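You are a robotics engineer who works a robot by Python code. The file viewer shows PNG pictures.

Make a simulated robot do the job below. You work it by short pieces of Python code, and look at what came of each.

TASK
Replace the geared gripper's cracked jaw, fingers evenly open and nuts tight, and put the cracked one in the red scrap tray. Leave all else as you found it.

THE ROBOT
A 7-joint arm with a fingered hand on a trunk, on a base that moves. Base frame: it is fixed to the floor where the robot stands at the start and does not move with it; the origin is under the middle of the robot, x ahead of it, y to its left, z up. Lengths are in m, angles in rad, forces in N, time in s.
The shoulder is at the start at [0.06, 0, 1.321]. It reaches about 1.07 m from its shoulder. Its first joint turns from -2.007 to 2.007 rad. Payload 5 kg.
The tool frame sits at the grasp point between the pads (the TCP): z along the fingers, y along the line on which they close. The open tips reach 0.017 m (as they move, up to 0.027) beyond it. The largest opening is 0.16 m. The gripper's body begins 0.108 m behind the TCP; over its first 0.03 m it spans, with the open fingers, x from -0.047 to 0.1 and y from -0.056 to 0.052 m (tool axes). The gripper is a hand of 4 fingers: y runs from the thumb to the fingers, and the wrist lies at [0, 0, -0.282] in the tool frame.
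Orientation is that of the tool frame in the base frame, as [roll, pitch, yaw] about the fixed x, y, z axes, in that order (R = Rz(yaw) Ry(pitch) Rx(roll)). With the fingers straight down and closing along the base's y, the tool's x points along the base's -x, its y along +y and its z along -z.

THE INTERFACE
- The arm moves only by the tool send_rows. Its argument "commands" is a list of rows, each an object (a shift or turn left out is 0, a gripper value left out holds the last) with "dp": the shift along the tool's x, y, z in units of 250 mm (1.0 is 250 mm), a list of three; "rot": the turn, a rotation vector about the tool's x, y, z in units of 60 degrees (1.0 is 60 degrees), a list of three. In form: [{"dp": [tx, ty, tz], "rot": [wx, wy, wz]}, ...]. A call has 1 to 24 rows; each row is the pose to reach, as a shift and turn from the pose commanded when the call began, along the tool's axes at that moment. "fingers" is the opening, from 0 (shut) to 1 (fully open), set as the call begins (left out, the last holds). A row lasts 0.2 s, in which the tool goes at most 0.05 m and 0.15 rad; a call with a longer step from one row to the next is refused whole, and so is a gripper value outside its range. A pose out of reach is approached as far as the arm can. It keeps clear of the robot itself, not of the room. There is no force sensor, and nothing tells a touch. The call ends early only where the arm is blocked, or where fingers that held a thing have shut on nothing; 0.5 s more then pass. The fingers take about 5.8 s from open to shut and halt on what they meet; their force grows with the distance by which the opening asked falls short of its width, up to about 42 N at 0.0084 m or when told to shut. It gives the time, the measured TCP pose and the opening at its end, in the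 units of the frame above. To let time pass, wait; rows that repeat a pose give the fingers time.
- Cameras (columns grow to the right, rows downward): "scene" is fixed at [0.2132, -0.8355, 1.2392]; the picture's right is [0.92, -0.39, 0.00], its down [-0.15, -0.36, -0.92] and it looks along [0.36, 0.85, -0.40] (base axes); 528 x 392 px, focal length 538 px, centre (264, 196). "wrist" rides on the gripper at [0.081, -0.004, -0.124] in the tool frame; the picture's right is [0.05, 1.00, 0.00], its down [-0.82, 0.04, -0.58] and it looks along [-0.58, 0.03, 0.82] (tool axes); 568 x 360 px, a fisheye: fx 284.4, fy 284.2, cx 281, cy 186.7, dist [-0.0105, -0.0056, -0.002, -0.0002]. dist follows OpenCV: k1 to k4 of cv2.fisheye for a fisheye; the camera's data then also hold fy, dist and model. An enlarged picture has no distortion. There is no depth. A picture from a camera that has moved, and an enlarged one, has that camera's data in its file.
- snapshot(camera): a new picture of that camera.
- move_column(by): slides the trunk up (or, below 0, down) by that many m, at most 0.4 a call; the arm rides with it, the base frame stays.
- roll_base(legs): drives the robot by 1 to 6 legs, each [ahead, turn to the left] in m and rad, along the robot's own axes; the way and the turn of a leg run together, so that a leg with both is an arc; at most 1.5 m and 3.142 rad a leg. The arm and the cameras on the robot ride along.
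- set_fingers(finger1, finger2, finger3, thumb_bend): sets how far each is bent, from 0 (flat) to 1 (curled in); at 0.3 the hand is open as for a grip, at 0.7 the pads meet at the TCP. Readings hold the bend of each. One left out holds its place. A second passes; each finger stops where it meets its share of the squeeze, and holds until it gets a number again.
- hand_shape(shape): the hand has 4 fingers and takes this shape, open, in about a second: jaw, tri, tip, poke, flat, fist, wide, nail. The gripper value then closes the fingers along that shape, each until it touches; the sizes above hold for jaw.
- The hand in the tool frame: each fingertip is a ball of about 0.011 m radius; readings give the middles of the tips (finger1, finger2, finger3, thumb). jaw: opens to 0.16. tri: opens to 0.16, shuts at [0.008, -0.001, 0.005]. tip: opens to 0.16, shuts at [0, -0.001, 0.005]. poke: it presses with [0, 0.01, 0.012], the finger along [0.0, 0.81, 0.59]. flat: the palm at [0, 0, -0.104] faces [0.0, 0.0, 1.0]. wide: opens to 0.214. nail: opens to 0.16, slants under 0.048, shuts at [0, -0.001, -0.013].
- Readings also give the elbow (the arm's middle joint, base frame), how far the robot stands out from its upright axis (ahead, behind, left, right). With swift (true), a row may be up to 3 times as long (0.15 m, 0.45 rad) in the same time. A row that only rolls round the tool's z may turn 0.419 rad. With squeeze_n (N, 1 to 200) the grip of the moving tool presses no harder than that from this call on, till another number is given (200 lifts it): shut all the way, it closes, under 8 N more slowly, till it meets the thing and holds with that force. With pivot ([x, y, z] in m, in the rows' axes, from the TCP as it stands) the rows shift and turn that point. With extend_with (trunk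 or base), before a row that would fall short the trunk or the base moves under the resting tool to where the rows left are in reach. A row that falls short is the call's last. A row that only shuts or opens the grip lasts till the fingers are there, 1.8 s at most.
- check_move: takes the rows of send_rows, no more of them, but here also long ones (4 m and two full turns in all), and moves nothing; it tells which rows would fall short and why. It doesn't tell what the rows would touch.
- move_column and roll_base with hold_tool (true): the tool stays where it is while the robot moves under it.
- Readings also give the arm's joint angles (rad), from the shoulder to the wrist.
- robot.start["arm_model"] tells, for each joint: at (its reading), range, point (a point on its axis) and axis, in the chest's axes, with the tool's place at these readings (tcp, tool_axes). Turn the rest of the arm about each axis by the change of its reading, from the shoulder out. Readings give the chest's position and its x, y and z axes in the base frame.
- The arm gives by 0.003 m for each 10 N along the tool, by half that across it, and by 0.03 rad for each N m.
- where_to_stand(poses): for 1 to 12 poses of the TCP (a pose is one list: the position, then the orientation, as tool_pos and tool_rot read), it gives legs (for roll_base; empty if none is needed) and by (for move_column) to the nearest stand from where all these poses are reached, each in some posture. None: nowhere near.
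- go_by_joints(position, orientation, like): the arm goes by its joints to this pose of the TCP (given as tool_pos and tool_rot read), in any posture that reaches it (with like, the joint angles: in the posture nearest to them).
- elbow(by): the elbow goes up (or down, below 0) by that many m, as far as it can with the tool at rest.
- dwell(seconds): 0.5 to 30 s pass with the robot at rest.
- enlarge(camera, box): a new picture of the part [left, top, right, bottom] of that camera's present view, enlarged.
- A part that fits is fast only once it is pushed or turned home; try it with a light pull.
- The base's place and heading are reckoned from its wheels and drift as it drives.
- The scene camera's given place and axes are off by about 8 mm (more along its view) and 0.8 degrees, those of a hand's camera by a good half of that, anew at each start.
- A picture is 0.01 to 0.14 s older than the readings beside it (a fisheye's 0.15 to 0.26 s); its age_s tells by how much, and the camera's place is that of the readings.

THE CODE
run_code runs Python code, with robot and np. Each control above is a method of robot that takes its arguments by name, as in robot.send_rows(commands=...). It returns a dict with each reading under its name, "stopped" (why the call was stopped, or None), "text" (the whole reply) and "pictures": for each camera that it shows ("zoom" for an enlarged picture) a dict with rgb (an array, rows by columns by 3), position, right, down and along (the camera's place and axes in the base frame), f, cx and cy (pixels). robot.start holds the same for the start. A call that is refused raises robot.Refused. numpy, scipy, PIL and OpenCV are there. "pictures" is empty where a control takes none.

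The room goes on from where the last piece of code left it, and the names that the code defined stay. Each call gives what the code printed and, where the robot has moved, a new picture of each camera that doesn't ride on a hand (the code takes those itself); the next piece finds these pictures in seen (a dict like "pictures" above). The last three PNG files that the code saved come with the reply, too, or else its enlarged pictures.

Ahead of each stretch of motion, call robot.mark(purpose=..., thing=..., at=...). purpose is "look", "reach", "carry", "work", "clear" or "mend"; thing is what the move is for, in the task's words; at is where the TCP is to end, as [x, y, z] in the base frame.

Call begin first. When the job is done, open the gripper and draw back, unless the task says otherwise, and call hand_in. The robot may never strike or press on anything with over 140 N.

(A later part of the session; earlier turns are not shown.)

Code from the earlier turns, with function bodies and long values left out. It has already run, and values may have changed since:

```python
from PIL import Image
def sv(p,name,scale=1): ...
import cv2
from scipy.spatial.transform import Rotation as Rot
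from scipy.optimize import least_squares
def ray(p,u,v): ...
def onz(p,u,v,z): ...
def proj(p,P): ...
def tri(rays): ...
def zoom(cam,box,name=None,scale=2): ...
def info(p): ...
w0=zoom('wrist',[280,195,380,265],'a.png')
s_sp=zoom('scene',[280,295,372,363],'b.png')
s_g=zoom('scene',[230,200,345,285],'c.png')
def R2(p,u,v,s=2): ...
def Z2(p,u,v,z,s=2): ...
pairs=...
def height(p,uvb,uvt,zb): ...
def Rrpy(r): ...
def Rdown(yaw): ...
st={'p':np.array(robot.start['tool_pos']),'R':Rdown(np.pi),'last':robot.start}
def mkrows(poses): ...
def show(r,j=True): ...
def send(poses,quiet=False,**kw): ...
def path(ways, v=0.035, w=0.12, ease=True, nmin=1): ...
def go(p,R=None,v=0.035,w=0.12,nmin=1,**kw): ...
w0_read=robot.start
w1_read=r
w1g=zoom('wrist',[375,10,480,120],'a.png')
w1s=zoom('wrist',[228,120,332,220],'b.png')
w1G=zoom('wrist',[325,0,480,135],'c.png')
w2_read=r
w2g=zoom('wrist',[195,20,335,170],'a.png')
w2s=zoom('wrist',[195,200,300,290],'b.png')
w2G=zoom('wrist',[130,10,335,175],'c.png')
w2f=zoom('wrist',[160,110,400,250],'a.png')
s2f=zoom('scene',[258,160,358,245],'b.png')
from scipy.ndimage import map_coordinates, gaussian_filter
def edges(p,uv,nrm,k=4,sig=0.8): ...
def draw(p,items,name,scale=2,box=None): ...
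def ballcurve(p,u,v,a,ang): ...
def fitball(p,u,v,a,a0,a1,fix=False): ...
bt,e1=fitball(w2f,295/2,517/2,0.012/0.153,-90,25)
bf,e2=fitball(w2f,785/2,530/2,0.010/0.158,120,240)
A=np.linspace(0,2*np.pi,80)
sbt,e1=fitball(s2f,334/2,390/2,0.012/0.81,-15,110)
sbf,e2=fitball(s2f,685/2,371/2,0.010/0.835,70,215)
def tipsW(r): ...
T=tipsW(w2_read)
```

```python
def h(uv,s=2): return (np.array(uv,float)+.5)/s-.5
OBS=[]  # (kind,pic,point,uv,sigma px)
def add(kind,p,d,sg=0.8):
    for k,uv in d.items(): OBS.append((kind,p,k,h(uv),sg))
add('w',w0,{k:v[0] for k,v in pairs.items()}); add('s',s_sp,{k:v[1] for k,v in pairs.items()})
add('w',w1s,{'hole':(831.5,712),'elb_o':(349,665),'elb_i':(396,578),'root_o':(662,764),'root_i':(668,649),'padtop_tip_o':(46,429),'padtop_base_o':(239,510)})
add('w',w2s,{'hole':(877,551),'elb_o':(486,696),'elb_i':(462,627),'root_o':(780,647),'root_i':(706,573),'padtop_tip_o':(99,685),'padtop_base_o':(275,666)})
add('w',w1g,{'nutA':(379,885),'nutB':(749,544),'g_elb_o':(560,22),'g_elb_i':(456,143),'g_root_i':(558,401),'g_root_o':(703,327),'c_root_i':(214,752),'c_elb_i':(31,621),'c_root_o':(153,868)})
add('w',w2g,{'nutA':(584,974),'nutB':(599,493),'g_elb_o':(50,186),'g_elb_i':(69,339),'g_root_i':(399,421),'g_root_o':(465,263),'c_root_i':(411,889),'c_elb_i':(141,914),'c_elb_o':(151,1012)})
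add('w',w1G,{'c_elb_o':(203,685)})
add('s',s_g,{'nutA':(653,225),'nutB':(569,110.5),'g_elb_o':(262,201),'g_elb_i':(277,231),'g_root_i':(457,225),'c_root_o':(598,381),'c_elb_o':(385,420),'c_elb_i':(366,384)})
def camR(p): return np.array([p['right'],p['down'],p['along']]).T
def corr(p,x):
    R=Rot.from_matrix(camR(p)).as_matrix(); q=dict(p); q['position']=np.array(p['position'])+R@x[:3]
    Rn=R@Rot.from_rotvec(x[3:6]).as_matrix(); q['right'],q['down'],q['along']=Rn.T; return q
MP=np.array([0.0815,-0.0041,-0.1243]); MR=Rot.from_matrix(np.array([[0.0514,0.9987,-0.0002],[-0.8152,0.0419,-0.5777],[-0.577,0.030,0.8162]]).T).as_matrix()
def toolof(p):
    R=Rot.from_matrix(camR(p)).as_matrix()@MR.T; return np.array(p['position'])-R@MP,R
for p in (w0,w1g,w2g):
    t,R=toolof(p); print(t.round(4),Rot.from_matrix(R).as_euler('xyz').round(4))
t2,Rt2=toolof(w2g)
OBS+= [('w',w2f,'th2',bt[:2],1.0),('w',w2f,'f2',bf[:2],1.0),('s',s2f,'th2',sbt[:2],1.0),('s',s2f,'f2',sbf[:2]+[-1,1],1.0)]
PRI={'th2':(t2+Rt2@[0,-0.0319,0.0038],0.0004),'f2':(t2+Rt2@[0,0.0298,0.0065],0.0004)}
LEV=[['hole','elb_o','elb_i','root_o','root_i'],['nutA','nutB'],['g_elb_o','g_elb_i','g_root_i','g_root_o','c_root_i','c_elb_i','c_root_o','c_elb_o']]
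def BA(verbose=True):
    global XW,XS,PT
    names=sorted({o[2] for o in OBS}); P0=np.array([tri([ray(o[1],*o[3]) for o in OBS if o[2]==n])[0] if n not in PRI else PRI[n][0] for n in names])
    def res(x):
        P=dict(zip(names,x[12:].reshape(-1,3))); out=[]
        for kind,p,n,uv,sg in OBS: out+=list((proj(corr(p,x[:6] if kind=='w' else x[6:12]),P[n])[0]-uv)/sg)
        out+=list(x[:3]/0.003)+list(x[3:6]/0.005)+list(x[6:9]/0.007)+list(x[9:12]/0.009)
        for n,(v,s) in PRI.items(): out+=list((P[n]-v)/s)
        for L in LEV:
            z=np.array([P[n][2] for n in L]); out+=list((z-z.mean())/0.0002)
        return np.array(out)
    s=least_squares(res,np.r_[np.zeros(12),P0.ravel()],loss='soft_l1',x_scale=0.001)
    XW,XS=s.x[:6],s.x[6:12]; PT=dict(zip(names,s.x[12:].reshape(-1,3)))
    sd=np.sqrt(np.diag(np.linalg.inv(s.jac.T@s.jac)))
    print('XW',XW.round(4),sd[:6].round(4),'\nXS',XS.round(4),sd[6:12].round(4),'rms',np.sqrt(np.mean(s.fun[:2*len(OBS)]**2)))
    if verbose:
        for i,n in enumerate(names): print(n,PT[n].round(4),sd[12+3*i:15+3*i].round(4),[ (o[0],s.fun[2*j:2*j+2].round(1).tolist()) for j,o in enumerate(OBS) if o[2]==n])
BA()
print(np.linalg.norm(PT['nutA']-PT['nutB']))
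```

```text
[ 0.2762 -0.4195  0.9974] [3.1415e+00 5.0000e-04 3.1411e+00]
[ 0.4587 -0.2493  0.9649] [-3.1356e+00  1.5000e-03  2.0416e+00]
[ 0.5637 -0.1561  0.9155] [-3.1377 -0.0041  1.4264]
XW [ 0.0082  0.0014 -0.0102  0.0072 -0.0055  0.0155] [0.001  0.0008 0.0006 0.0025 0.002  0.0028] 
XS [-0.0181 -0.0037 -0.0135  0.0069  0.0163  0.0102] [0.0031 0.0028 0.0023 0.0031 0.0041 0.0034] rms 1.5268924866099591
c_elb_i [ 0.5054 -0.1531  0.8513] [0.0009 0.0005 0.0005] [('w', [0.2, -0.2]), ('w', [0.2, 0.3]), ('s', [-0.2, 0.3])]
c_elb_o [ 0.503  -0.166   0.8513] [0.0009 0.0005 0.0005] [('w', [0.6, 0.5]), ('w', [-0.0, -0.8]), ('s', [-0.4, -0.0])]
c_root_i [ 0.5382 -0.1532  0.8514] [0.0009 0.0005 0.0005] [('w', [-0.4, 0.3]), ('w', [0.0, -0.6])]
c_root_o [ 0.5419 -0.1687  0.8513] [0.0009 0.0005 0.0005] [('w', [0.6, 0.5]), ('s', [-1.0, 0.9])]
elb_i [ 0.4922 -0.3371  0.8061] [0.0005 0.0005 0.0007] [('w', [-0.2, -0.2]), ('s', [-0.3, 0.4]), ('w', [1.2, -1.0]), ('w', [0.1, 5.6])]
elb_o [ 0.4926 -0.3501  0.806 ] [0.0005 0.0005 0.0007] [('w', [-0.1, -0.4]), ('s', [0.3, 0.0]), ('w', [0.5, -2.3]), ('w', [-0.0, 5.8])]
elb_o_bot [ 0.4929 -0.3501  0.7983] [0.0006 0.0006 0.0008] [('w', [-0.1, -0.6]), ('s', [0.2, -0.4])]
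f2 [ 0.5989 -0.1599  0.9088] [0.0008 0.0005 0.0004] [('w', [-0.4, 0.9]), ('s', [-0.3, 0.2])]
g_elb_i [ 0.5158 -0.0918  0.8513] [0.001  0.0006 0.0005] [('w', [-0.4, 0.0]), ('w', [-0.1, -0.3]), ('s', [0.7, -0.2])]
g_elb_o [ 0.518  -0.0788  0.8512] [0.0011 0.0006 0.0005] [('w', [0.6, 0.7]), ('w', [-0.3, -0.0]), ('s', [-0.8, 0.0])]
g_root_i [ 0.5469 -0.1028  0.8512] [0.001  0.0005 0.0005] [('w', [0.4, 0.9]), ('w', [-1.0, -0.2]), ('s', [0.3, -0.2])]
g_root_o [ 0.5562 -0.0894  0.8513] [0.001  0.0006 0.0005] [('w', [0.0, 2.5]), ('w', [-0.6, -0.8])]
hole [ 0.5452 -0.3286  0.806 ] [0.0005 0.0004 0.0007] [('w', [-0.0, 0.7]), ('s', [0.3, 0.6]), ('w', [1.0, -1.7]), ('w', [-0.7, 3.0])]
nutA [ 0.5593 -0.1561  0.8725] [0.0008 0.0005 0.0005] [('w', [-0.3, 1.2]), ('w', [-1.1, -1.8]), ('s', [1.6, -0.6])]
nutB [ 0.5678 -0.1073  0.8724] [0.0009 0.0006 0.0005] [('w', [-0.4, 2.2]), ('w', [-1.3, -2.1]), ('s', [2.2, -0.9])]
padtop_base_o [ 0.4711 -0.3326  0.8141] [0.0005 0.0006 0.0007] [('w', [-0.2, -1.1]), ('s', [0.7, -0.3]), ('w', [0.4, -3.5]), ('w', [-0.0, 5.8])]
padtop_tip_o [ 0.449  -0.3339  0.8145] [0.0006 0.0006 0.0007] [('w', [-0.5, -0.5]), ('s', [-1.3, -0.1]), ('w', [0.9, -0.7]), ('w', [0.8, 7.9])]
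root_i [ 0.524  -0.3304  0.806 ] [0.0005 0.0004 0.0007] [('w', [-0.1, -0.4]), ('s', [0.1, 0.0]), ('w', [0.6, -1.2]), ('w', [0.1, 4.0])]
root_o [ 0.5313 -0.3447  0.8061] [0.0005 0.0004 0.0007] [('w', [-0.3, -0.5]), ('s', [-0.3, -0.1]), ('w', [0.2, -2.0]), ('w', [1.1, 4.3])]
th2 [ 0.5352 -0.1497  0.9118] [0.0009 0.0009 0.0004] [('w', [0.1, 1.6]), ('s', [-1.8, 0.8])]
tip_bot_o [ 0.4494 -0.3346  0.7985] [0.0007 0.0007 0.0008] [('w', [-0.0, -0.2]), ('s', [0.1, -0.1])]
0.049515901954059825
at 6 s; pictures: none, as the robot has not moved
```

```python
def pk(p): return tuple(np.round(p['position'],4))
DIST=[]
def BA(verbose=True,sp=0.0006,sr=0.002,sf=1e-5):
    global XW,XS,PT,XP
    names=sorted({o[2] for o in OBS}); P0=np.array([tri([ray(o[1],*o[3]) for o in OBS if o[2]==n])[0] for n in names])
    keys=sorted({pk(o[1]) for o in OBS if o[0]=='w'}); nk=len(keys); o0=14+6*nk
    def wc(p,x):
        e=x[14+6*keys.index(pk(p)):][:6]; t,R=toolof(p); R=R@Rot.from_rotvec(e[3:]).as_matrix(); t=t+e[:3]
        q=dict(p); q['position']=t+R@MP; q['right'],q['down'],q['along']=(R@MR).T; q['f']=p['f']*(1+x[12])
        return corr(q,x[:6]),t,R
    def res(x):
        P=dict(zip(names,x[o0:].reshape(-1,3))); out=[]; C={}
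        for kind,p,n,uv,sg in OBS:
            if id(p) not in C:
                if kind=='w': C[id(p)]=wc(p,x)[0]
                else: C[id(p)]=corr(p,x[6:12]); C[id(p)]['f']=p['f']*(1+x[13])
            out+=list((proj(C[id(p)],P[n])[0]-uv)/sg)
        out+=list(x[:3]/0.003)+list(x[3:6]/0.005)+list(x[6:9]/0.007)+list(x[9:12]/0.009)+list(x[12:14]/sf)
        out+=list((x[14:o0].reshape(-1,6)/np.r_[[sp]*3,[sr]*3]).ravel())
        for n,(p,v,s) in PRI.items():
            _,t,R=wc(p,x); out+=list((P[n]-t-R@np.array(v))/s)
        for L in LEV:
            z=np.array([P[n][2] for n in L]); out+=list((z-z.mean())/0.0002)
        for a,b,d,s in DIST: out.append((np.linalg.norm(P[a]-P[b])-d)/s)
        return np.array(out)
    s=least_squares(res,np.r_[np.zeros(o0),P0.ravel()],loss='soft_l1',f_scale=2,x_scale=0.001)
    XW,XS=s.x[:6],s.x[6:12]; PT=dict(zip(names,s.x[o0:].reshape(-1,3))); XP=dict(zip(keys,s.x[14:o0].reshape(-1,6)))
    sd=np.sqrt(np.diag(np.linalg.inv(s.jac.T@s.jac)))
    print('XW',XW.round(4),sd[:6].round(4),'\nXS',XS.round(4),sd[6:12].round(4),'f',s.x[12:14].round(4),'rms',np.sqrt(np.mean(s.fun[:2*len(OBS)]**2)).round(2),'cost',round(s.cost,1))
    for k in keys: print('  pose',[float(a) for a in k],XP[k].round(4))
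    for i,n in enumerate(names):
        if verbose or n in('nutA','nutB','hole','c_elb_i'): print(n,PT[n].round(4),sd[o0+3*i:o0+3+3*i].round(4),[ (o[0],s.fun[2*j:2*j+2].round(1).tolist()) for j,o in enumerate(OBS) if o[2]==n])
    print('AB',np.linalg.norm(PT['nutA']-PT['nutB']))
PRI={'th2':(w2g,[0,-0.0319,0.0038],0.0004),'f2':(w2g,[0,0.0298,0.0065],0.0004)}
np.set_printoptions(suppress=True,linewidth=160)
BA(False); BA(False,sf=0.02); BA(False,sp=0.003,sr=0.01)
```

```text
XW [ 0.0021  0.0016 -0.0053  0.0007  0.0051 -0.0001] [0.0006 0.0005 0.0009 0.0025 0.0026 0.0029] 
XS [-0.0082 -0.0022 -0.0063  0.0061  0.0014 -0.0009] [0.0025 0.0025 0.0028 0.0029 0.0033 0.0032] f [-0. -0.] rms 0.49 cost 27.9
  pose [0.1946, -0.4236, 1.1217] [-0.     -0.0001 -0.0002  0.0003  0.0008  0.0005]
  pose [0.4187, -0.178, 1.0891] [ 0.0007  0.0011 -0.0002 -0.0026  0.0023  0.0017]
  pose [0.5718, -0.0754, 1.0401] [-0.0006 -0.0008  0.0004  0.0014 -0.0032 -0.0032]
c_elb_i [ 0.5013 -0.1575  0.8527] [0.0007 0.0008 0.0006] [('w', [0.1, -0.3]), ('w', [0.1, 0.2]), ('s', [-0.0, 0.1])]
hole [ 0.5438 -0.3295  0.8084] [0.0007 0.0007 0.0009] [('w', [-0.1, 0.4]), ('s', [0.1, 0.7]), ('w', [0.7, -0.0]), ('w', [-0.8, -0.0])]
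nutA [ 0.5542 -0.1593  0.8734] [0.0007 0.0008 0.0006] [('w', [0.1, 0.3]), ('w', [-0.8, -0.4]), ('s', [1.1, 0.0])]
nutB [ 0.5615 -0.1113  0.8734] [0.0008 0.0009 0.0006] [('w', [-0.1, 0.4]), ('w', [-0.8, -0.5]), ('s', [1.3, -0.2])]
AB 0.048554549952145365
XW [ 0.0022  0.0018 -0.0036  0.0023  0.0045 -0.0002] [0.0006 0.0006 0.0018 0.0028 0.0026 0.0029] 
XS [-0.01   -0.0028 -0.0039  0.0055  0.0033 -0.0014] [0.0029 0.0026 0.0063 0.003  0.0037 0.0032] f [-0.0089 -0.0055] rms 0.5 cost 27.0
  pose [0.1946, -0.4236, 1.1217] [-0.     -0.0002 -0.0002  0.0005  0.0012  0.0008]
  pose [0.4187, -0.178, 1.0891] [ 0.0007  0.001  -0.0001 -0.0027  0.0019  0.0016]
  pose [0.5718, -0.0754, 1.0401] [-0.0006 -0.0007  0.0003  0.0014 -0.0029 -0.0034]
c_elb_i [ 0.5012 -0.1573  0.8525] [0.0007 0.0008 0.0007] [('w', [0.0, -0.4]), ('w', [0.2, 0.3]), ('s', [0.0, -0.0])]
hole [ 0.5437 -0.3294  0.8082] [0.0007 0.0007 0.0009] [('w', [-0.2, 0.3]), ('s', [0.1, 0.4]), ('w', [0.6, 0.0]), ('w', [-0.8, -0.1])]
nutA [ 0.5542 -0.1591  0.8733] [0.0007 0.0008 0.0006] [('w', [0.2, 0.3]), ('w', [-0.8, -0.3]), ('s', [1.0, 0.1])]
nutB [ 0.5615 -0.1112  0.8733] [0.0008 0.0009 0.0007] [('w', [-0.0, 0.5]), ('w', [-0.8, -0.5]), ('s', [1.2, -0.1])]
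AB 0.048491231151834034
XW [ 0.0023  0.0014 -0.0032  0.0005  0.0028 -0.0006] [0.0007 0.0007 0.0011 0.004  0.0041 0.004 ] 
XS [-0.0066 -0.0021  0.0015  0.0054 -0.0005  0.0009] [0.0037 0.003  0.0045 0.0032 0.0049 0.0042] f [-0.  0.] rms 0.47 cost 17.0
  pose [0.1946, -0.4236, 1.1217] [ 0.0023  0.0009 -0.0003 -0.004   0.004  -0.0009]
  pose [0.4187, -0.178, 1.0891] [ 0.0006  0.0006 -0.0004 -0.0032  0.0035  0.0002]
  pose [0.5718, -0.0754, 1.0401] [-0.002  -0.0025  0.0004  0.0033 -0.0035 -0.0057]
c_elb_i [ 0.5004 -0.1592  0.8537] [0.0021 0.0021 0.0021] [('w', [0.0, -0.2]), ('w', [0.1, 0.2]), ('s', [0.0, 0.0])]
hole [ 0.5423 -0.3291  0.8098] [0.0021 0.002  0.0022] [('w', [0.1, 0.4]), ('s', [0.1, 0.6]), ('w', [0.7, -0.1]), ('w', [-0.7, 0.2])]
nutA [ 0.5527 -0.1609  0.874 ] [0.0021 0.0022 0.002 ] [('w', [0.2, 0.2]), ('w', [-0.7, -0.2]), ('s', [1.0, 0.1])]
nutB [ 0.5598 -0.1135  0.874 ] [0.0022 0.0023 0.0021] [('w', [-0.1, 0.3]), ('w', [-0.6, -0.4]), ('s', [1.3, -0.1])]
AB 0.047936734647490924
at 6 s; pictures: none, as the robot has not moved
```

```python
DIST=[('nutA','nutB',0.048,0.0001)]
BA(False,sp=0.001,sr=0.004)
def WC(p,e=None):
    if e is None: e=XP.get(pk(p),np.zeros(6))
    t,R=toolof(p); R=R@Rot.from_rotvec(e[3:]).as_matrix(); t=t+e[:3]
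    q=dict(p); q['position']=t+R@MP; q['right'],q['down'],q['along']=(R@MR).T
    q=corr(q,XW); q['t']=t; q['R']=R; return q
def SC(p): return corr(p,XS)
def Rz(a): return Rot.from_euler('z',a).as_matrix()
d=PT['nutB']-PT['nutA']; YM=np.arctan2(-d[0],d[1]); ZJ=np.mean([PT[n][2] for n in LEV[2]]); ZN=PT['nutA'][2]
MO=np.r_[PT['nutA'][:2],ZJ]
def toM(P): return ((np.array(P)-MO)@Rz(YM)*1000)
def frM(P): return MO+np.array(P,float)/1000@Rz(YM).T
print(YM,ZJ,ZN)
for n in LEV[2]+['nutA','nutB']: print(n,toM(PT[n]).round(2))
c2=WC(w2g); c1=WC(w1g); c1G=WC(w1G); c2G=WC(w2G); cs=SC(s_g)
def T3(*a):
    P,e=tri([R2(p,*uv) for p,uv in a]); return toM(P).round(2),(np.array(e)*1000).round(2)
print('plate',T3((c2,(917,131)),(c1,(919,484)),(cs,(667,177))),T3((c2,(804,1079)),(c1,(234,1097)),(cs,(855,430))),T3((c2,(175,77)),(c1,(642,30))),T3((c1G,(191,756)),(cs,(459,482))))
print('bridge',T3((c2,(523,320)),(c1,(747,395))),T3((c1,(228,895)),(cs,(628,322))),T3((c1,(297,967)),(cs,(716,313))),T3((c1,(208,880)),(cs,(628,365))))
print('base',T3((c2G,(1126,155)),(c1G,(971,459))),T3((c1G,(325,1044)),(cs,(989,652))),T3((c1G,(30,770)),(cs,(419,732))))
print('studtop',T3((c2,(602,479)),(c2,(602,479.01))) if 0 else '')
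for nm,uv,ax in(('A',(586,947),PT['nutA']),('B',(602,479),PT['nutB'])):
    print(nm,toM(tri([R2(c2,*uv),(ax,np.array([0,0,1.]))])[0]))
print('nut R',[toM(Z2(c2,*uv,ZN)).round(2) for uv in [(477,970),(690,975),(553,974),(615,974)]])
print('teeth c',[ (np.hypot(*toM(Z2(c2,*uv,ZJ))[:2]).round(1),np.degrees(np.arctan2(*toM(Z2(c2,*uv,ZJ))[1::-1])).round(1)) for uv in [(395,757),(463,696),(735,713),(798,786)]])
print('teeth g',[ np.degrees(np.arctan2(*(toM(Z2(c2,*uv,ZJ))-[0,48,0])[1::-1])).round(1) for uv in [(422,623),(505,685),(691,696),(779,646)]])
def rect(p,org,yaw,z,xr,yr,s=8):
    xs=np.arange(xr[0],xr[1],1/s); ys=np.arange(yr[1],yr[0],-1/s); X,Y=np.meshgrid(xs,ys)
    P=np.c_[X.ravel(),Y.ravel(),np.zeros(X.size)]/1000@Rz(yaw).T+[org[0],org[1],z]
    uv=proj(p,P).astype(np.float32)
    return cv2.remap(p['rgb'],uv[:,0].reshape(X.shape),uv[:,1].reshape(X.shape),cv2.INTER_CUBIC)
Image.fromarray(rect(c2G,MO,YM,ZJ,(-105,35),(-30,80))).save('a.png')
a1=np.arctan2(*(PT['elb_i']+PT['elb_o']-2*PT['hole'])[1::-1]); a2=np.arctan2(*(PT['c_elb_i']+PT['c_elb_o']-2*PT['nutA'])[1::-1]); YS=YM+a1-a2; print('spare yaw',YS)
Image.fromarray(rect(WC(w1s),PT['hole'],YS,PT['hole'][2],(-105,35),(-30,35))).save('b.png')
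```

```text
XW [ 0.0022  0.0015 -0.0038  0.0001  0.0042 -0.0006] [0.0007 0.0006 0.0007 0.003  0.0033 0.0034] 
XS [-0.0079 -0.0016 -0.0019  0.0061  0.0013 -0.0009] [0.0028 0.0026 0.0027 0.003  0.0038 0.0034] f [-0.  0.] rms 0.49 cost 22.4
  pose [0.1946, -0.4236, 1.1217] [ 0.0006  0.0003 -0.     -0.0013  0.0016  0.0001]
  pose [0.4187, -0.178, 1.0891] [ 0.0007  0.0011 -0.0003 -0.0025  0.0023  0.002 ]
  pose [0.5718, -0.0754, 1.0401] [-0.0013 -0.0017  0.0003  0.0022 -0.0038 -0.004 ]
c_elb_i [ 0.501  -0.1586  0.8531] [0.0009 0.001  0.0009] [('w', [-0.0, -0.2]), ('w', [0.1, 0.2]), ('s', [0.0, -0.0])]
hole [ 0.5431 -0.3294  0.8091] [0.001 0.001 0.001] [('w', [-0.0, 0.2]), ('s', [0.1, 0.6]), ('w', [0.7, -0.1]), ('w', [-0.6, 0.2])]
nutA [ 0.5535 -0.1603  0.8736] [0.001  0.001  0.0009] [('w', [0.5, -0.1]), ('w', [-0.7, -0.5]), ('s', [0.9, -0.0])]
nutB [ 0.5606 -0.1128  0.8736] [0.001  0.0011 0.0009] [('w', [-0.2, 0.4]), ('w', [-0.7, -0.0]), ('s', [1.3, -0.0])]
AB 0.048042894453639524
-0.14923760002396305 0.8531401093860347 0.8736300345247001
g_elb_o [-52.24  67.    -0.04]
g_elb_i [-52.19  54.25   0.03]
g_root_i [-20.66  48.82  -0.08]
g_root_o [-14.    63.2    0.03]
c_root_i [-20.74  -0.9    0.05]
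c_elb_i [-52.16  -6.13  -0.01]
c_root_o [-14.58 -15.24   0.04]
c_elb_o [-52.37 -18.99  -0.03]
nutA [ 0.    0.   20.49]
nutB [ 0.   48.04 20.5 ]
plate (array([27.99, 75.99, -8.84]), array([0.14, 0.2 , 0.08])) (array([ 27.37, -27.79,  -8.13]), array([0.26, 0.25, 0.19])) (array([-41.81,  75.84,  -8.21]), array([0.03, 0.03])) (array([-42.04, -27.88,  -8.44]), array([0., 0.]))
bridge (array([-7.81, 59.86,  8.35]), array([0.01, 0.01])) (array([ -8.16, -11.79,   8.9 ]), array([0.01, 0.01])) (array([  7.57, -11.62,   8.6 ]), array([0.09, 0.09])) (array([ -7.78, -11.5 ,   0.61]), array([0.05, 0.05]))
base (array([ 44.67,  98.74, -41.43]), array([0.33, 0.33])) (array([ 44.19, -50.24, -40.62]), array([0.13, 0.13])) (array([-55.04, -50.26, -41.07]), array([0.27, 0.27]))
studtop 
A [ 0.00296284 -0.00022452 14.24008   ]
B [ 0.06379256 48.0322062  14.84983638]
nut R [array([-11.17,  -0.35,  20.49]), array([11.31,  0.52, 20.49]), array([-3.15, -0.3 , 20.49]), array([ 3.39,  0.12, 20.49])]
teeth c [(np.float64(26.5), np.float64(146.6)), (np.float64(26.3), np.float64(123.8)), (np.float64(26.4), np.float64(56.0)), (np.float64(26.5), np.float64(32.3))]
teeth g [np.float64(-135.2), np.float64(-112.2), np.float64(-68.1), np.float64(-44.7)]
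spare yaw 0.05904148788159569
at 6 s; pictures: a.png, b.png
```

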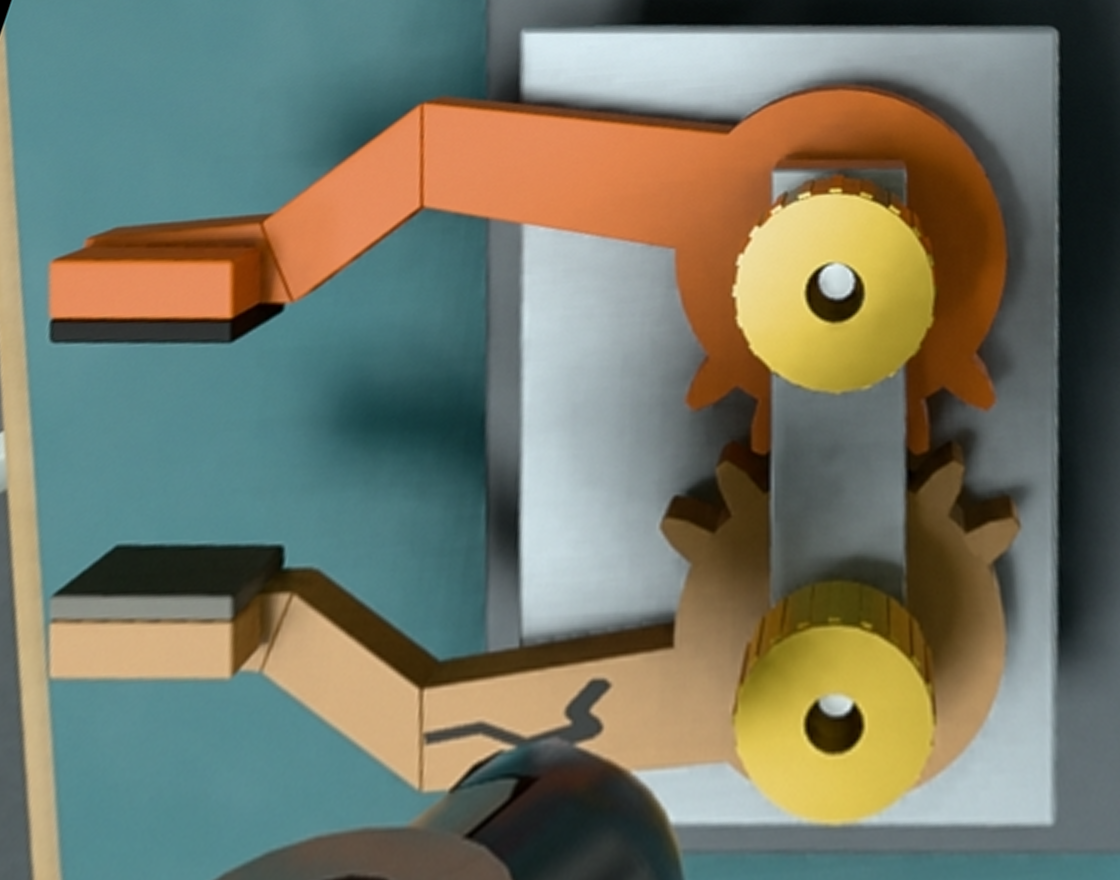

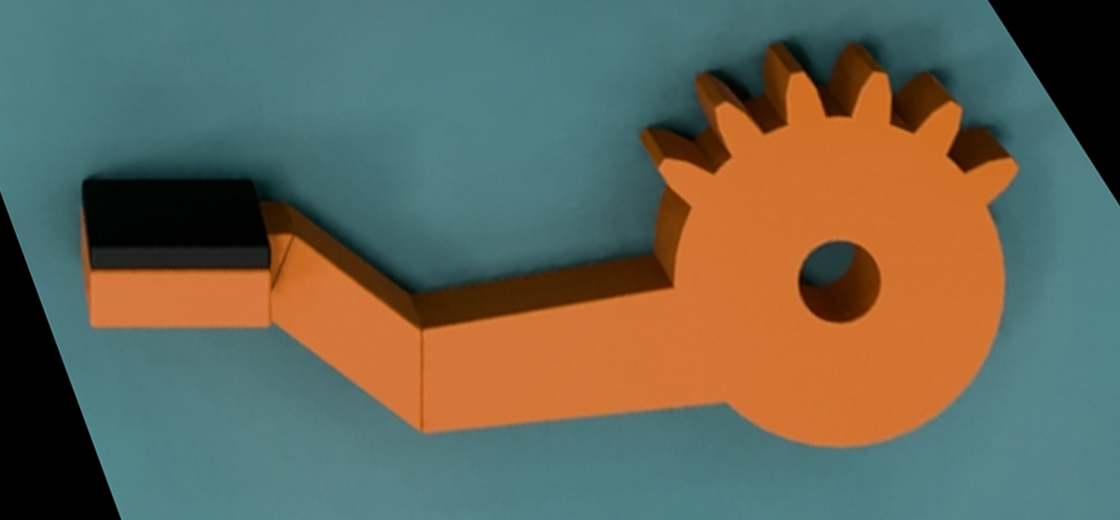

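```python
YC=np.pi/2+YM
OFF=np.array([0.0006,0.0008,-0.0008])
NA=PT['nutA'].copy(); NB=PT['nutB'].copy()
NBOX=[262,190,350,255.3]
sref=zoom('scene',NBOX)
r=go(NA+OFF+[0,0,0.003],Rdown(YC-np.radians(42)),v=0.012,w=0.14,fingers=0.033/0.16)
w3=zoom('wrist',[180,60,380,240],'a.png'); s3=zoom('scene',NBOX,'b.png'); info(w3); info(s3)
```

```text
t 7.8 pos [0.5548, -0.1585, 0.8761] rot [-3.14, -0.001, 0.686] gap 0.0322 stop None cmd [ 0.5541 -0.1595  0.8758]
  tips [[0.0303, 0.1255, -0.0147], [0.0003, 0.0258, 0.0057], [-0.03, 0.1246, -0.0147], [-0.0006, -0.0283, 0.0044]] 
  q [0.056, 0.998, -0.309, 1.805, 0.51, 0.515, -0.068]
{'position': [0.6152, -0.1044, 0.9997], 'right': [0.6725, -0.7401, -0.0039], 'down': [-0.6026, -0.5506, 0.5776], 'along': [-0.4296, -0.3861, -0.8163], 'f': 715.4, 'cx': 287.0, 'cy': 393.0, 'age_s': 0.21} (568, 568, 3)
{'position': [0.2132, -0.8355, 1.2392], 'right': [0.9214, -0.3886, 0.0], 'down': [-0.1538, -0.3646, -0.9184], 'along': [0.3568, 0.8462, -0.3957], 'f': 3231.0, 'cx': 12.0, 'cy': 36.1, 'age_s': 0.053} (392, 528, 3)
at 8 s; pictures: scene, a.png, b.png
```

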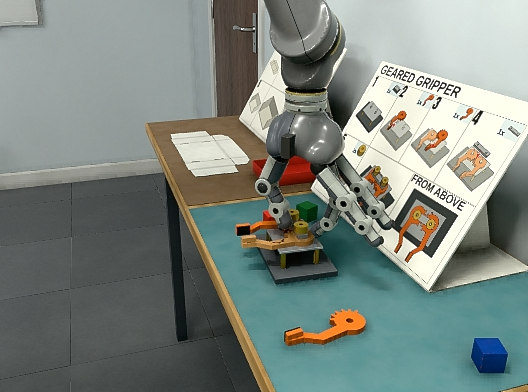

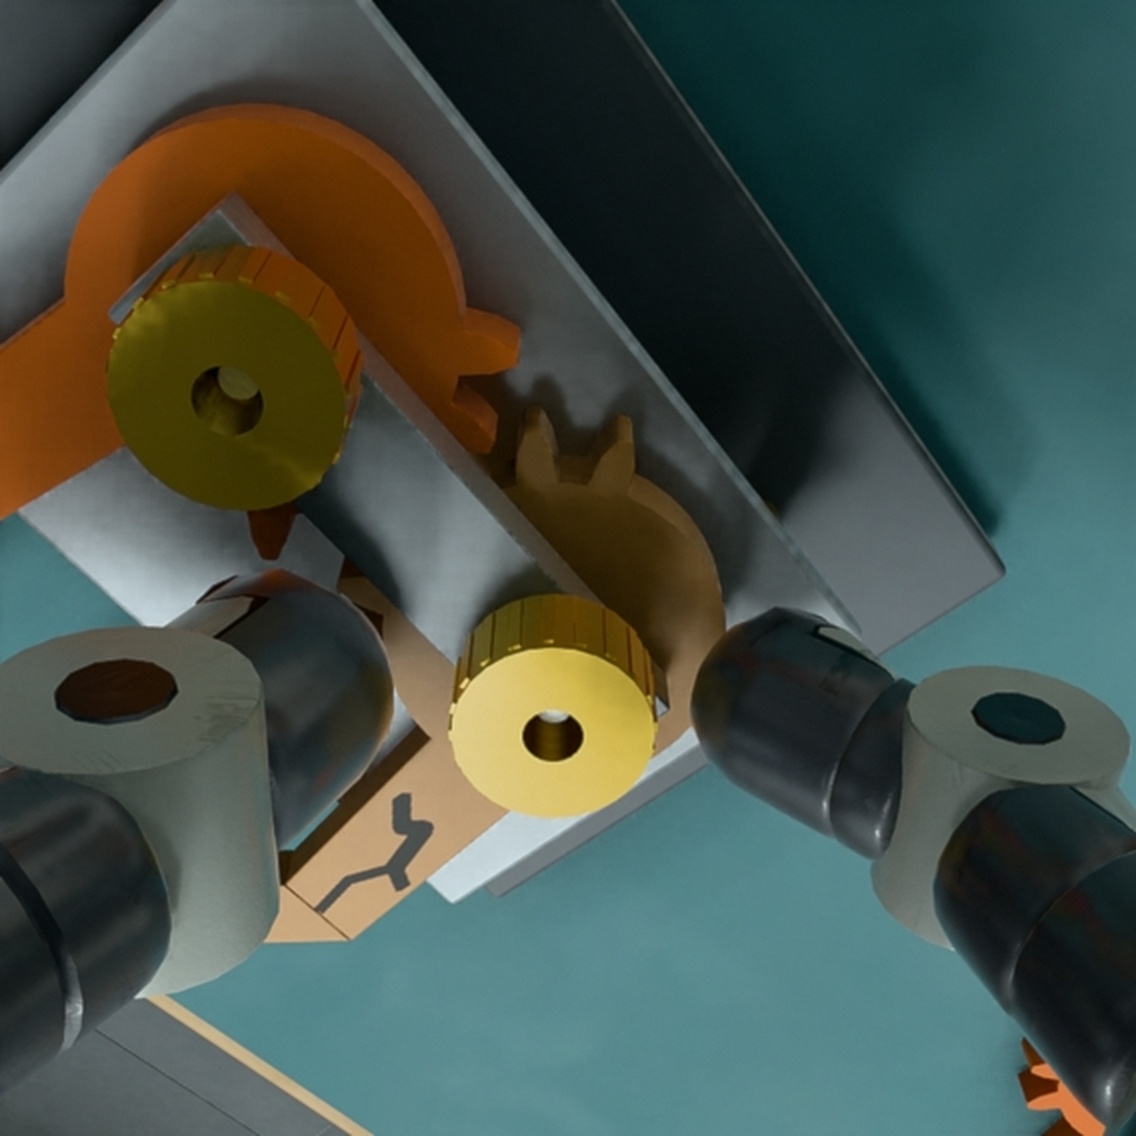

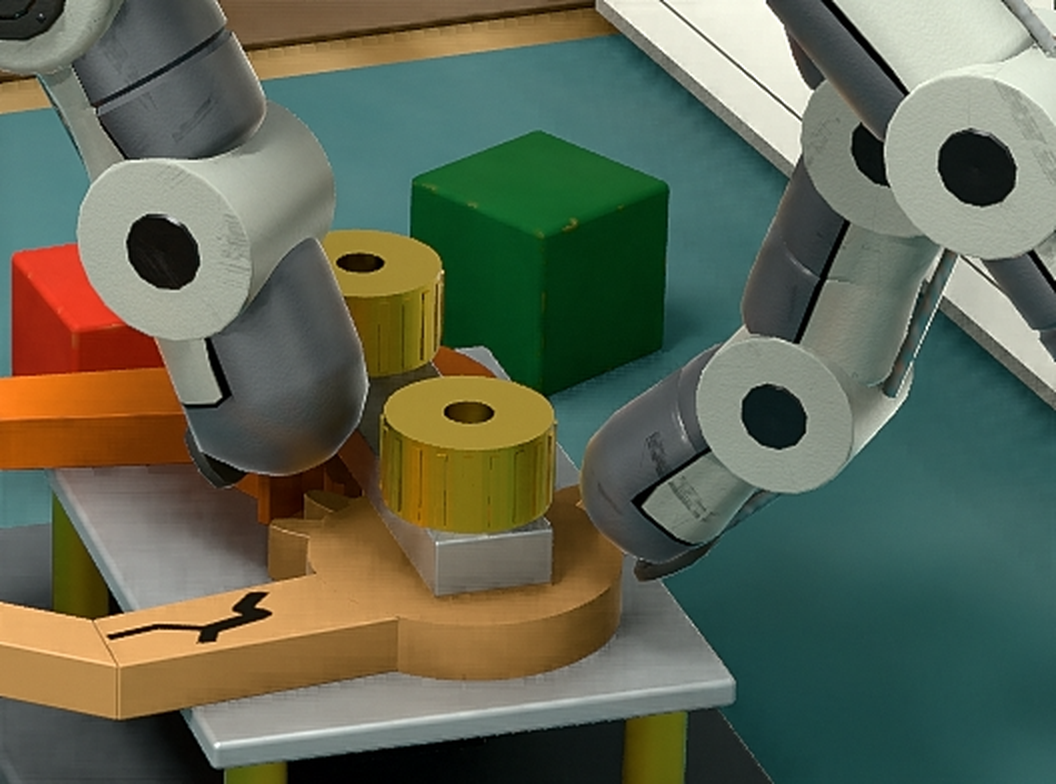

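```python
add('w',w3,{'nutA':(552.5,736),'nutB':(227,400.5),'c_root_i':(431,738),'c_elb_i':(286,885),'c_elb_o':(351,940)})
c3=WC(w3); cs3=SC(s3)
def ball_at(p,P,r,a0,a1):
    uv=proj(p,P)[0]; return fitball(p,uv[0],uv[1],r/np.linalg.norm(P-p['position']),a0,a1,fix=True)[0]
th=[0,-0.0283,0.004]; f2=[0,0.026,0.0062]
b1=ball_at(c3,c3['t']+c3['R']@th,0.012,-60,25); b2=ball_at(c3,c3['t']+c3['R']@f2,0.010,120,240)
b3=fitball(cs3,278/2,385/2,0.012/0.86,-15,100,fix=True)[0]; b4=fitball(cs3,660/2,482/2,0.0102/0.84,100,215,fix=True)[0]
print(b1,b2,b3,b4,proj(cs3,[c3['t']+c3['R']@th,c3['t']+c3['R']@f2]))
OBS+=[('w',w3,'th3',b1[:2],1.),('w',w3,'f3',b2[:2],1.),('s',s3,'th3',b3[:2],1.5),('s',s3,'f3',b4[:2],1.5)]
PRI.update({'th3':(w3,th,0.0004),'f3':(w3,f2,0.0004)})
BA(False,sp=0.001,sr=0.004)
c3=WC(w3); print('tool',c3['t'].round(4),'nut in tool',(c3['R'].T@(PT['nutA']-c3['t'])*1000).round(2))
for n in('th3','f3'): print(n,(c3['R'].T@(PT[n]-c3['t'])*1000).round(2))
```

```text
[140.39209469 343.48324579  75.88932484] [390.58136741 351.86533586  62.39931477] [137.96279528 192.0262139   13.9537837 ] [329.20869018 239.03169428  12.14279515] [[137.77861321 188.02276655]
 [327.81216065 239.34562967]]
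XW [ 0.0023  0.0016 -0.0039 -0.      0.0038 -0.001 ] [0.0006 0.0005 0.0006 0.0027 0.003  0.0031] 
XS [-0.0082 -0.0014 -0.0014  0.0066  0.0016 -0.0006] [0.0027 0.0026 0.0025 0.003  0.0034 0.0032] f [-0.  0.] rms 0.49 cost 26.3
  pose [0.1946, -0.4236, 1.1217] [ 0.0006  0.0003 -0.     -0.0012  0.0017  0.0004]
  pose [0.4187, -0.178, 1.0891] [ 0.0005  0.0008 -0.0002 -0.0026  0.0029  0.0027]
  pose [0.5718, -0.0754, 1.0401] [-0.0015 -0.002   0.0004  0.002  -0.0033 -0.0032]
  pose [0.6152, -0.1044, 0.9997] [ 0.0003  0.0004 -0.0002 -0.0008 -0.0011 -0.0014]
c_elb_i [ 0.5009 -0.1589  0.8535] [0.0007 0.0007 0.0007] [('w', [-0.1, -0.1]), ('w', [0.2, 0.3]), ('s', [0.1, -0.0]), ('w', [-0.3, -0.1])]
hole [ 0.5428 -0.3296  0.8096] [0.0008 0.0008 0.0008] [('w', [-0.0, 0.2]), ('s', [0.1, 0.6]), ('w', [0.8, -0.1]), ('w', [-0.7, 0.1])]
nutA [ 0.5533 -0.1606  0.874 ] [0.0007 0.0007 0.0007] [('w', [0.4, -0.0]), ('w', [-0.8, -0.5]), ('s', [1.0, 0.0]), ('w', [0.2, 0.1])]
nutB [ 0.5605 -0.1131  0.874 ] [0.0008 0.0008 0.0007] [('w', [-0.2, 0.6]), ('w', [-0.6, 0.0]), ('s', [1.6, 0.1]), ('w', [-0.6, -0.2])]
AB 0.04802244488570665
tool [ 0.5547 -0.1584  0.8752] nut in tool [-2.43  0.84  1.19]
th3 [  0.12 -28.6    4.46]
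f3 [-0.02 26.07  6.04]
at 8 s; pictures: none, as the robot has not moved
```

```python
d=PT['nutB']-PT['nutA']; YM=np.arctan2(-d[0],d[1]); ZJ=np.mean([PT[n][2] for n in LEV[2]]); ZN=PT['nutA'][2]; MO=np.r_[PT['nutA'][:2],ZJ]
NA=PT['nutA'].copy(); NB=PT['nutB'].copy()
def circ(C,r,ang,R=np.eye(3)): return np.array(C)+r*np.c_[np.cos(ang),np.sin(ang),0*ang]@R.T
def curve_n(p,P,Pt):
    a=proj(p,P); t=proj(p,Pt)-a; t/=np.linalg.norm(t,axis=1)[:,None]; return a,np.c_[-t[:,1],t[:,0]]
AN=np.linspace(0,2*np.pi,60,endpoint=False)
def fithole(p,C,r=0.0033,ks=(6,3,2),free_r=True,ang=AN):
    # centre of a level circle at height C[2]
    x=np.array([C[0],C[1],r])*1000
    f=lambda x,da=0: circ([x[0]/1e3,x[1]/1e3,C[2]],x[2]/1e3,ang+da)
    for k in ks:
        a,n=curve_n(p,f(x),f(x,0.01)); e,g=edges(p,a,n,k)
        s=least_squares(lambda x:np.r_[((proj(p,f(x))-e)*n).sum(1)[g>2],(x[2]-r*1e3)*(0.1 if free_r else 100)],x,loss='cauchy',f_scale=0.5); x=s.x
    return np.r_[x[:2]/1e3,C[2]],x[2],float(np.median(np.abs(s.fun)))
WB=[180,60,380,240]
pA=st['p']+c3['R']@np.array([-0.0024,0.0010,-0.0007])
go(pA,nmin=2,quiet=True)
r=go(pA,nmin=2,fingers=0,squeeze_n=20)
w4=zoom('wrist',WB,'a.png'); s4=zoom('scene',NBOX,'b.png')
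c=WC(w4); P=fithole(c,NA); print(P,'in tool',(c['R'].T@(P[0]-c['t'])*1000).round(2),c['t'])
for s in (sref,s3,s4): print(fithole(SC(s),NA))
```

```text
t 10.1 pos [0.5537, -0.1596, 0.8758] rot [-3.138, 0.001, 0.691] gap 0.0172 stop None cmd [ 0.5528 -0.1618  0.8765]
  tips [[0.0302, 0.1071, -0.001], [0.0, 0.0193, 0.0062], [-0.0298, 0.1068, -0.0011], [0.0003, -0.0198, 0.0035]] 
  q [0.061, 0.995, -0.307, 1.808, 0.51, 0.513, -0.073]
(array([ 0.55249111, -0.15916309,  0.87400192]), np.float64(3.302199954691196), 0.036962883691776284) in tool [-1.08  0.43  2.57] [ 0.5530561  -0.15814692  0.876571  ]
(array([ 0.55296376, -0.16052081,  0.87400192]), np.float64(3.252464778384971), 0.00620357969476976)
(array([ 0.55295144, -0.16052858,  0.87400192]), np.float64(3.2517485411149494), 0.017492770563494443)
(array([ 0.55296157, -0.16053208,  0.87400192]), np.float64(3.247229164115461), 0.012226552845070182)
at 10 s; pictures: scene, a.png, b.png
```

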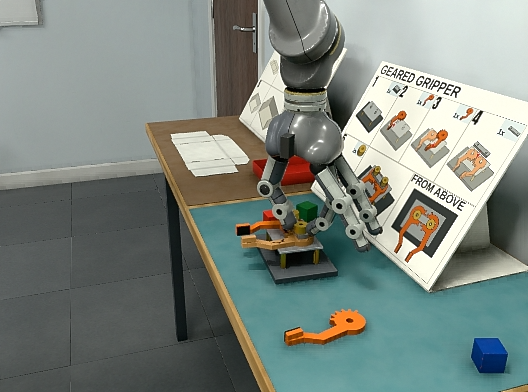

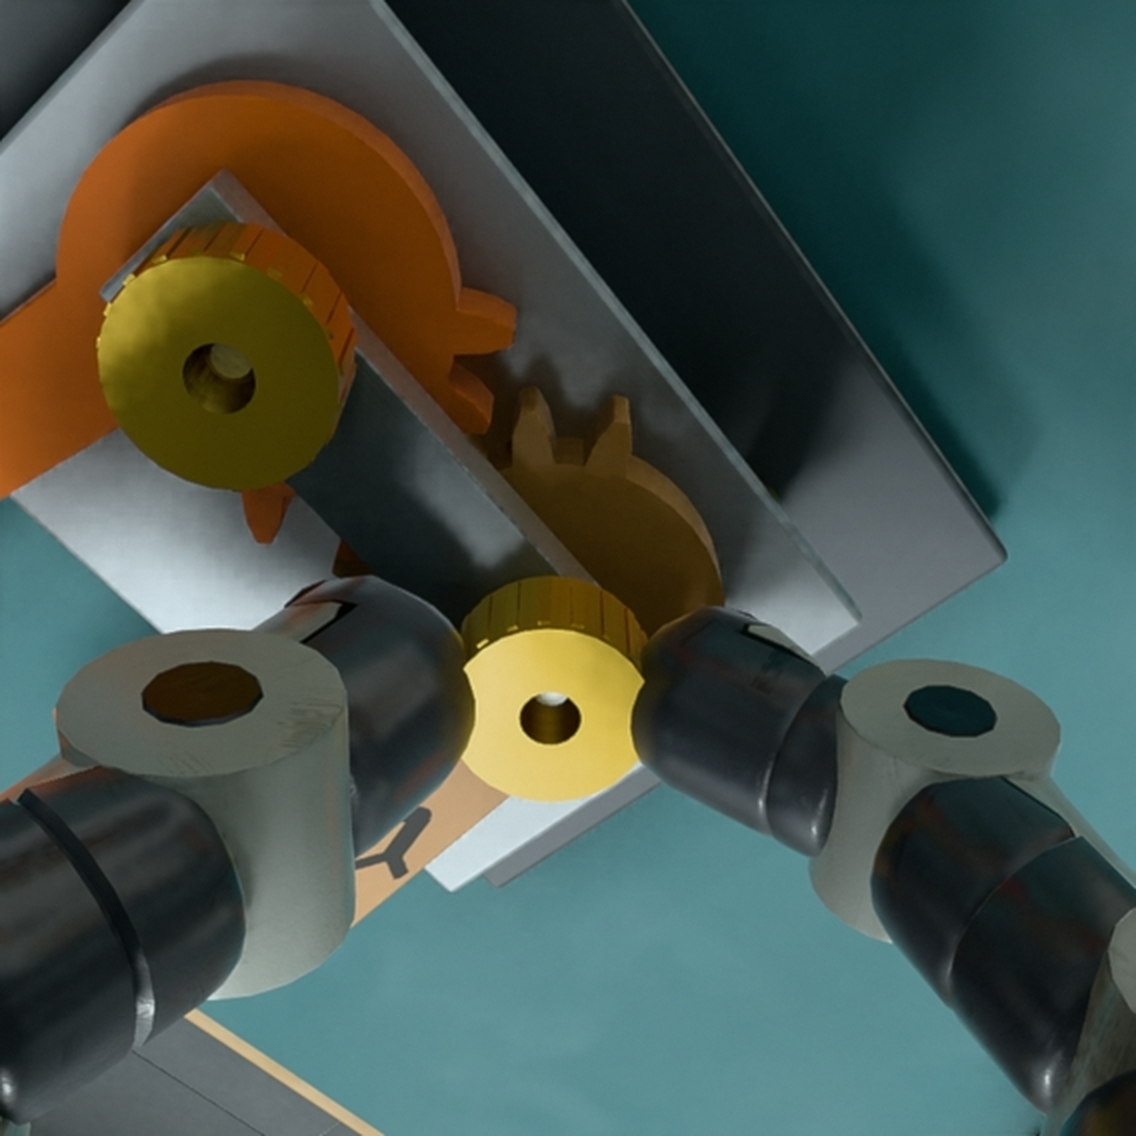

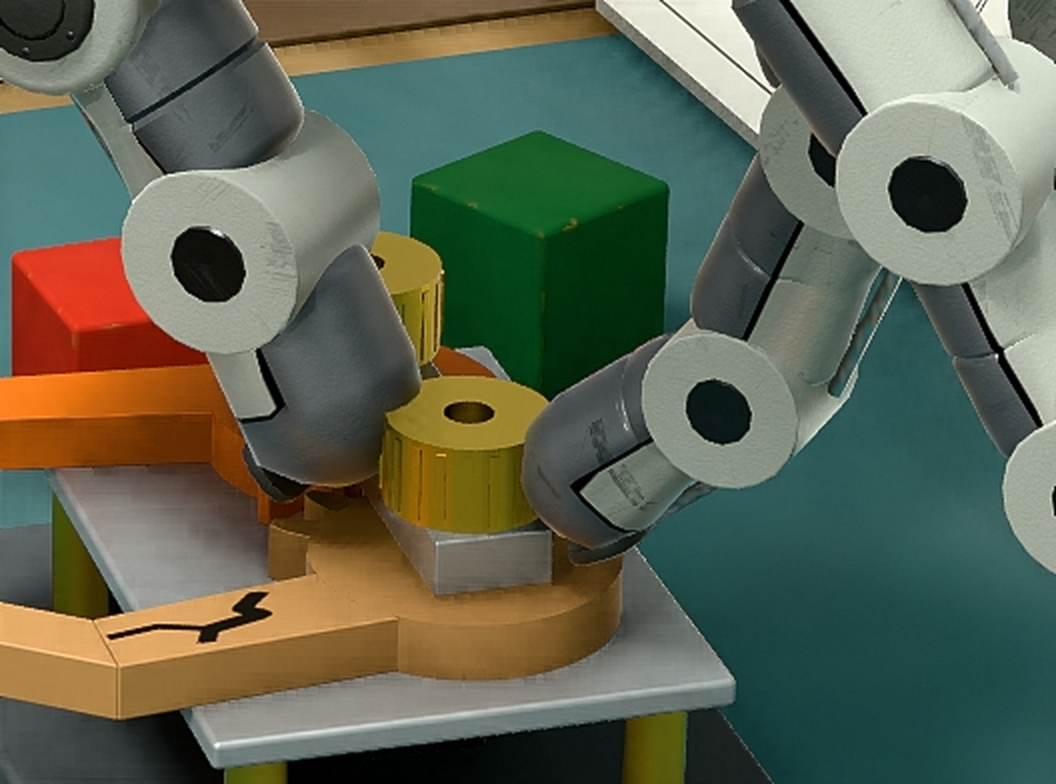

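```python
def yaw_now(): return np.arctan2(st['R'][1,0],st['R'][0,0])
def roll(deg,dz=0,step=0.35,lead=0,dxy=(0,0),**kw):
    a=np.radians(deg); n=max(2,int(np.ceil(abs(a)/step+1))); sp=np.ones(n); sp[0]=sp[-1]=0.5; s=np.cumsum(sp)/sp.sum()
    poses=[(st['p'],st['R'])]*lead+[(st['p']+f*np.array([dxy[0],dxy[1],dz]),Rz(a*f)@st['R']) for f in s]
    return send(poses,**kw)
def nutrise(s,N,ref):
    # along-view change of the hole read as height, sideways change as such (mm)
    p=SC(s); best=None
    for dz in np.arange(0,0.0081,0.001):
        P,rr,e=fithole(p,N+[0,0,dz],ks=(3,2))
        if abs(rr-3.25)<0.15 and (best is None or e<best[1]): best=(P,e,rr)
    if best is None: return None
    o=p['position']; d=best[0]-o; d0=ref-o; t=np.linalg.norm(d0[:2])/np.linalg.norm(d[:2]); Q=o+t*d
    return dict(rise=round((Q[2]-ref[2])*1000,3),side=round(float((Q-ref)@p['right'])*1000,3),e=round(best[1],3))
refA=fithole(SC(sref),NA)[0]; refB=fithole(SC(sref),NB)[0]
robot.mark(purpose='work',thing='near nut',at=pA.tolist())
r=roll(84,step=0.25)
w5=zoom('wrist',WB,'a.png'); s5=zoom('scene',NBOX,'b.png')
c=WC(w5); P=fithole(c,NA); print(P,'in tool',(c['R'].T@(P[0]-c['t'])*1000).round(2),c['t'])
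print(nutrise(s5,NA,refA),nutrise(s5,NB,refB))
```

```text
t 12.1 pos [0.553, -0.1607, 0.8762] rot [3.141, 0.006, 2.153] gap 0.0173 stop None cmd [ 0.5528 -0.1618  0.8765]
  tips [[0.0297, 0.0954, 0.0045], [-0.0002, 0.0179, 0.0059], [-0.0304, 0.0945, 0.0049], [0.0003, -0.0198, 0.0035]] 
  q [0.302, 0.958, -0.014, 1.819, -0.079, 0.415, -1.023]
(array([ 0.55304974, -0.16029078,  0.87400192]), np.float64(3.2777481841984777), 0.02236160553643873) in tool [0.31 0.15 1.31] [ 0.55308857 -0.16062685  0.87531117]
{'rise': np.float64(7.631), 'side': 0.294, 'e': 0.179} {'rise': np.float64(5.143), 'side': 0.312, 'e': 0.283}
at 12 s; pictures: scene, a.png, b.png
```

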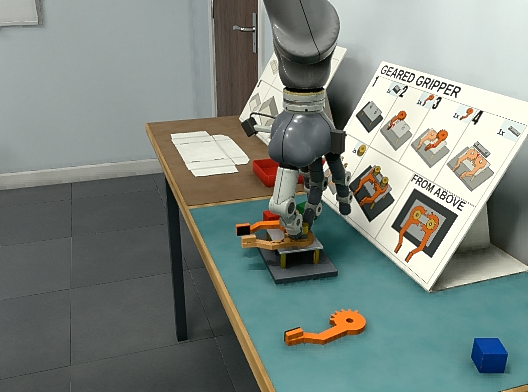

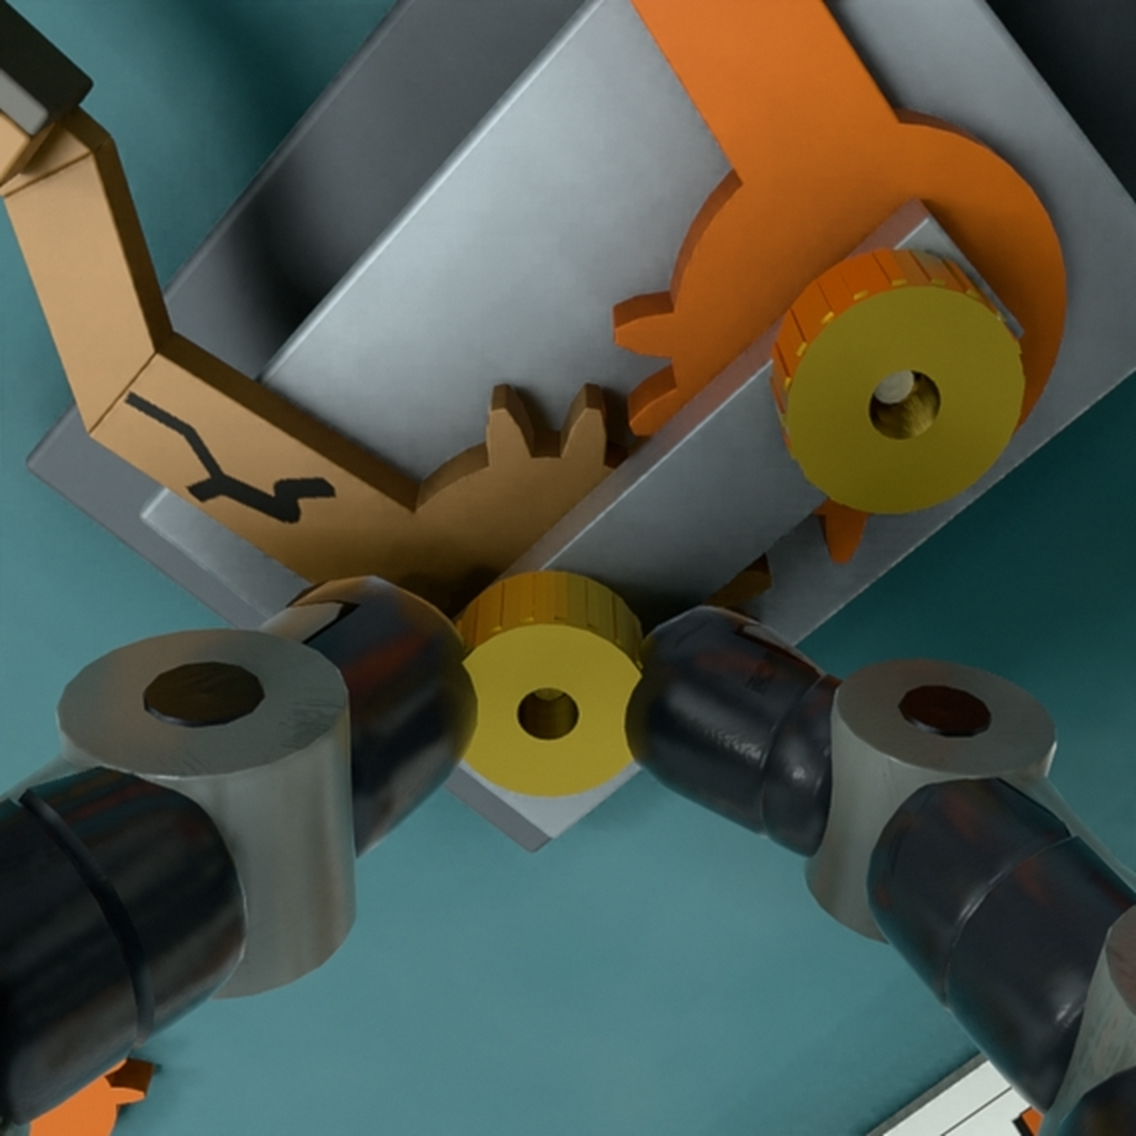

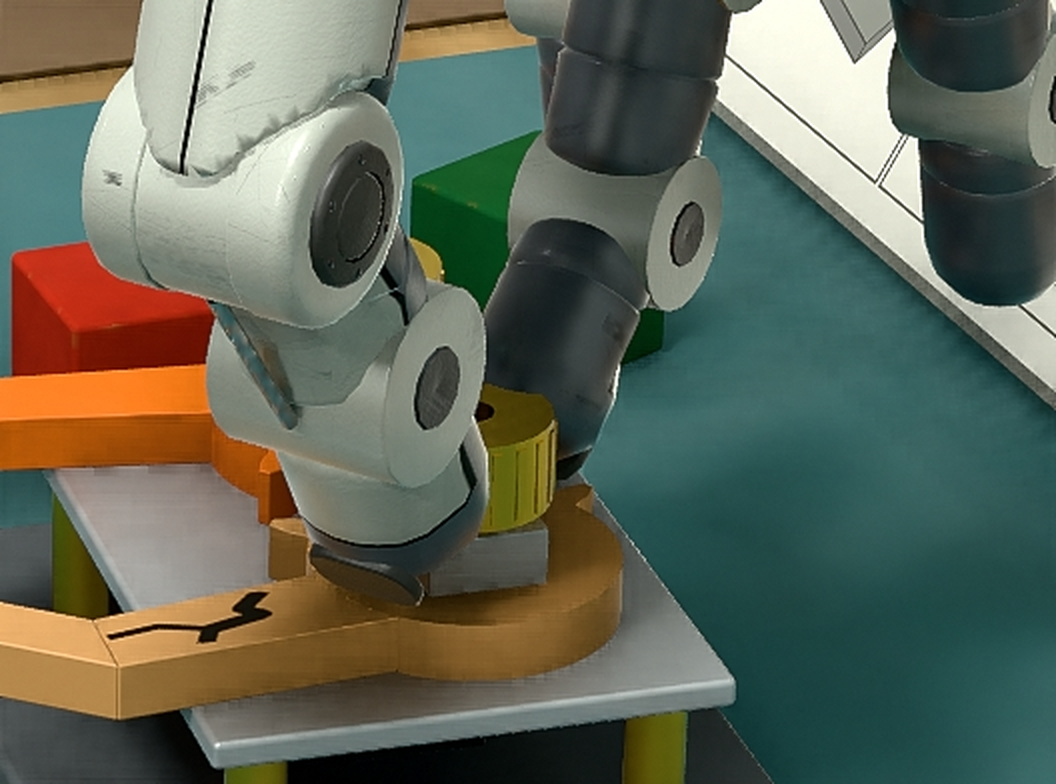

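```python
r=roll(-84,step=0.4,lead=1,fingers=0.031/0.16)
w6=zoom('wrist',WB,'a.png',1); s6=zoom('scene',NBOX,'b.png')
c=WC(w6); P=fithole(c,NA); print(P,'in tool',(c['R'].T@(P[0]-c['t'])*1000).round(2),c['t'])
print(nutrise(s6,NA,refA),nutrise(s6,NB,refB))
```

```text
t 14.5 pos [0.5527, -0.1604, 0.8776] rot [-3.142, 0.002, 0.678] gap 0.0316 stop None cmd [ 0.5528 -0.1618  0.8765]
  tips [[0.0293, 0.125, -0.0139], [0.0002, 0.0259, 0.0059], [-0.0293, 0.1229, -0.0133], [-0.0002, -0.0281, 0.0037]] 
  q [0.061, 0.993, -0.307, 1.81, 0.503, 0.511, -0.058]
(array([ 0.5525163 , -0.16098809,  0.87400192]), np.float64(3.2884531506934844), 0.030823020384029454) in tool [-0.41 -0.03  2.85] [ 0.55286185 -0.16075824  0.87684799]
{'rise': np.float64(0.203), 'side': -0.001, 'e': 0.075} {'rise': np.float64(-0.001), 'side': 0.028, 'e': 0.069}
at 15 s; pictures: scene, a.png, b.png
```

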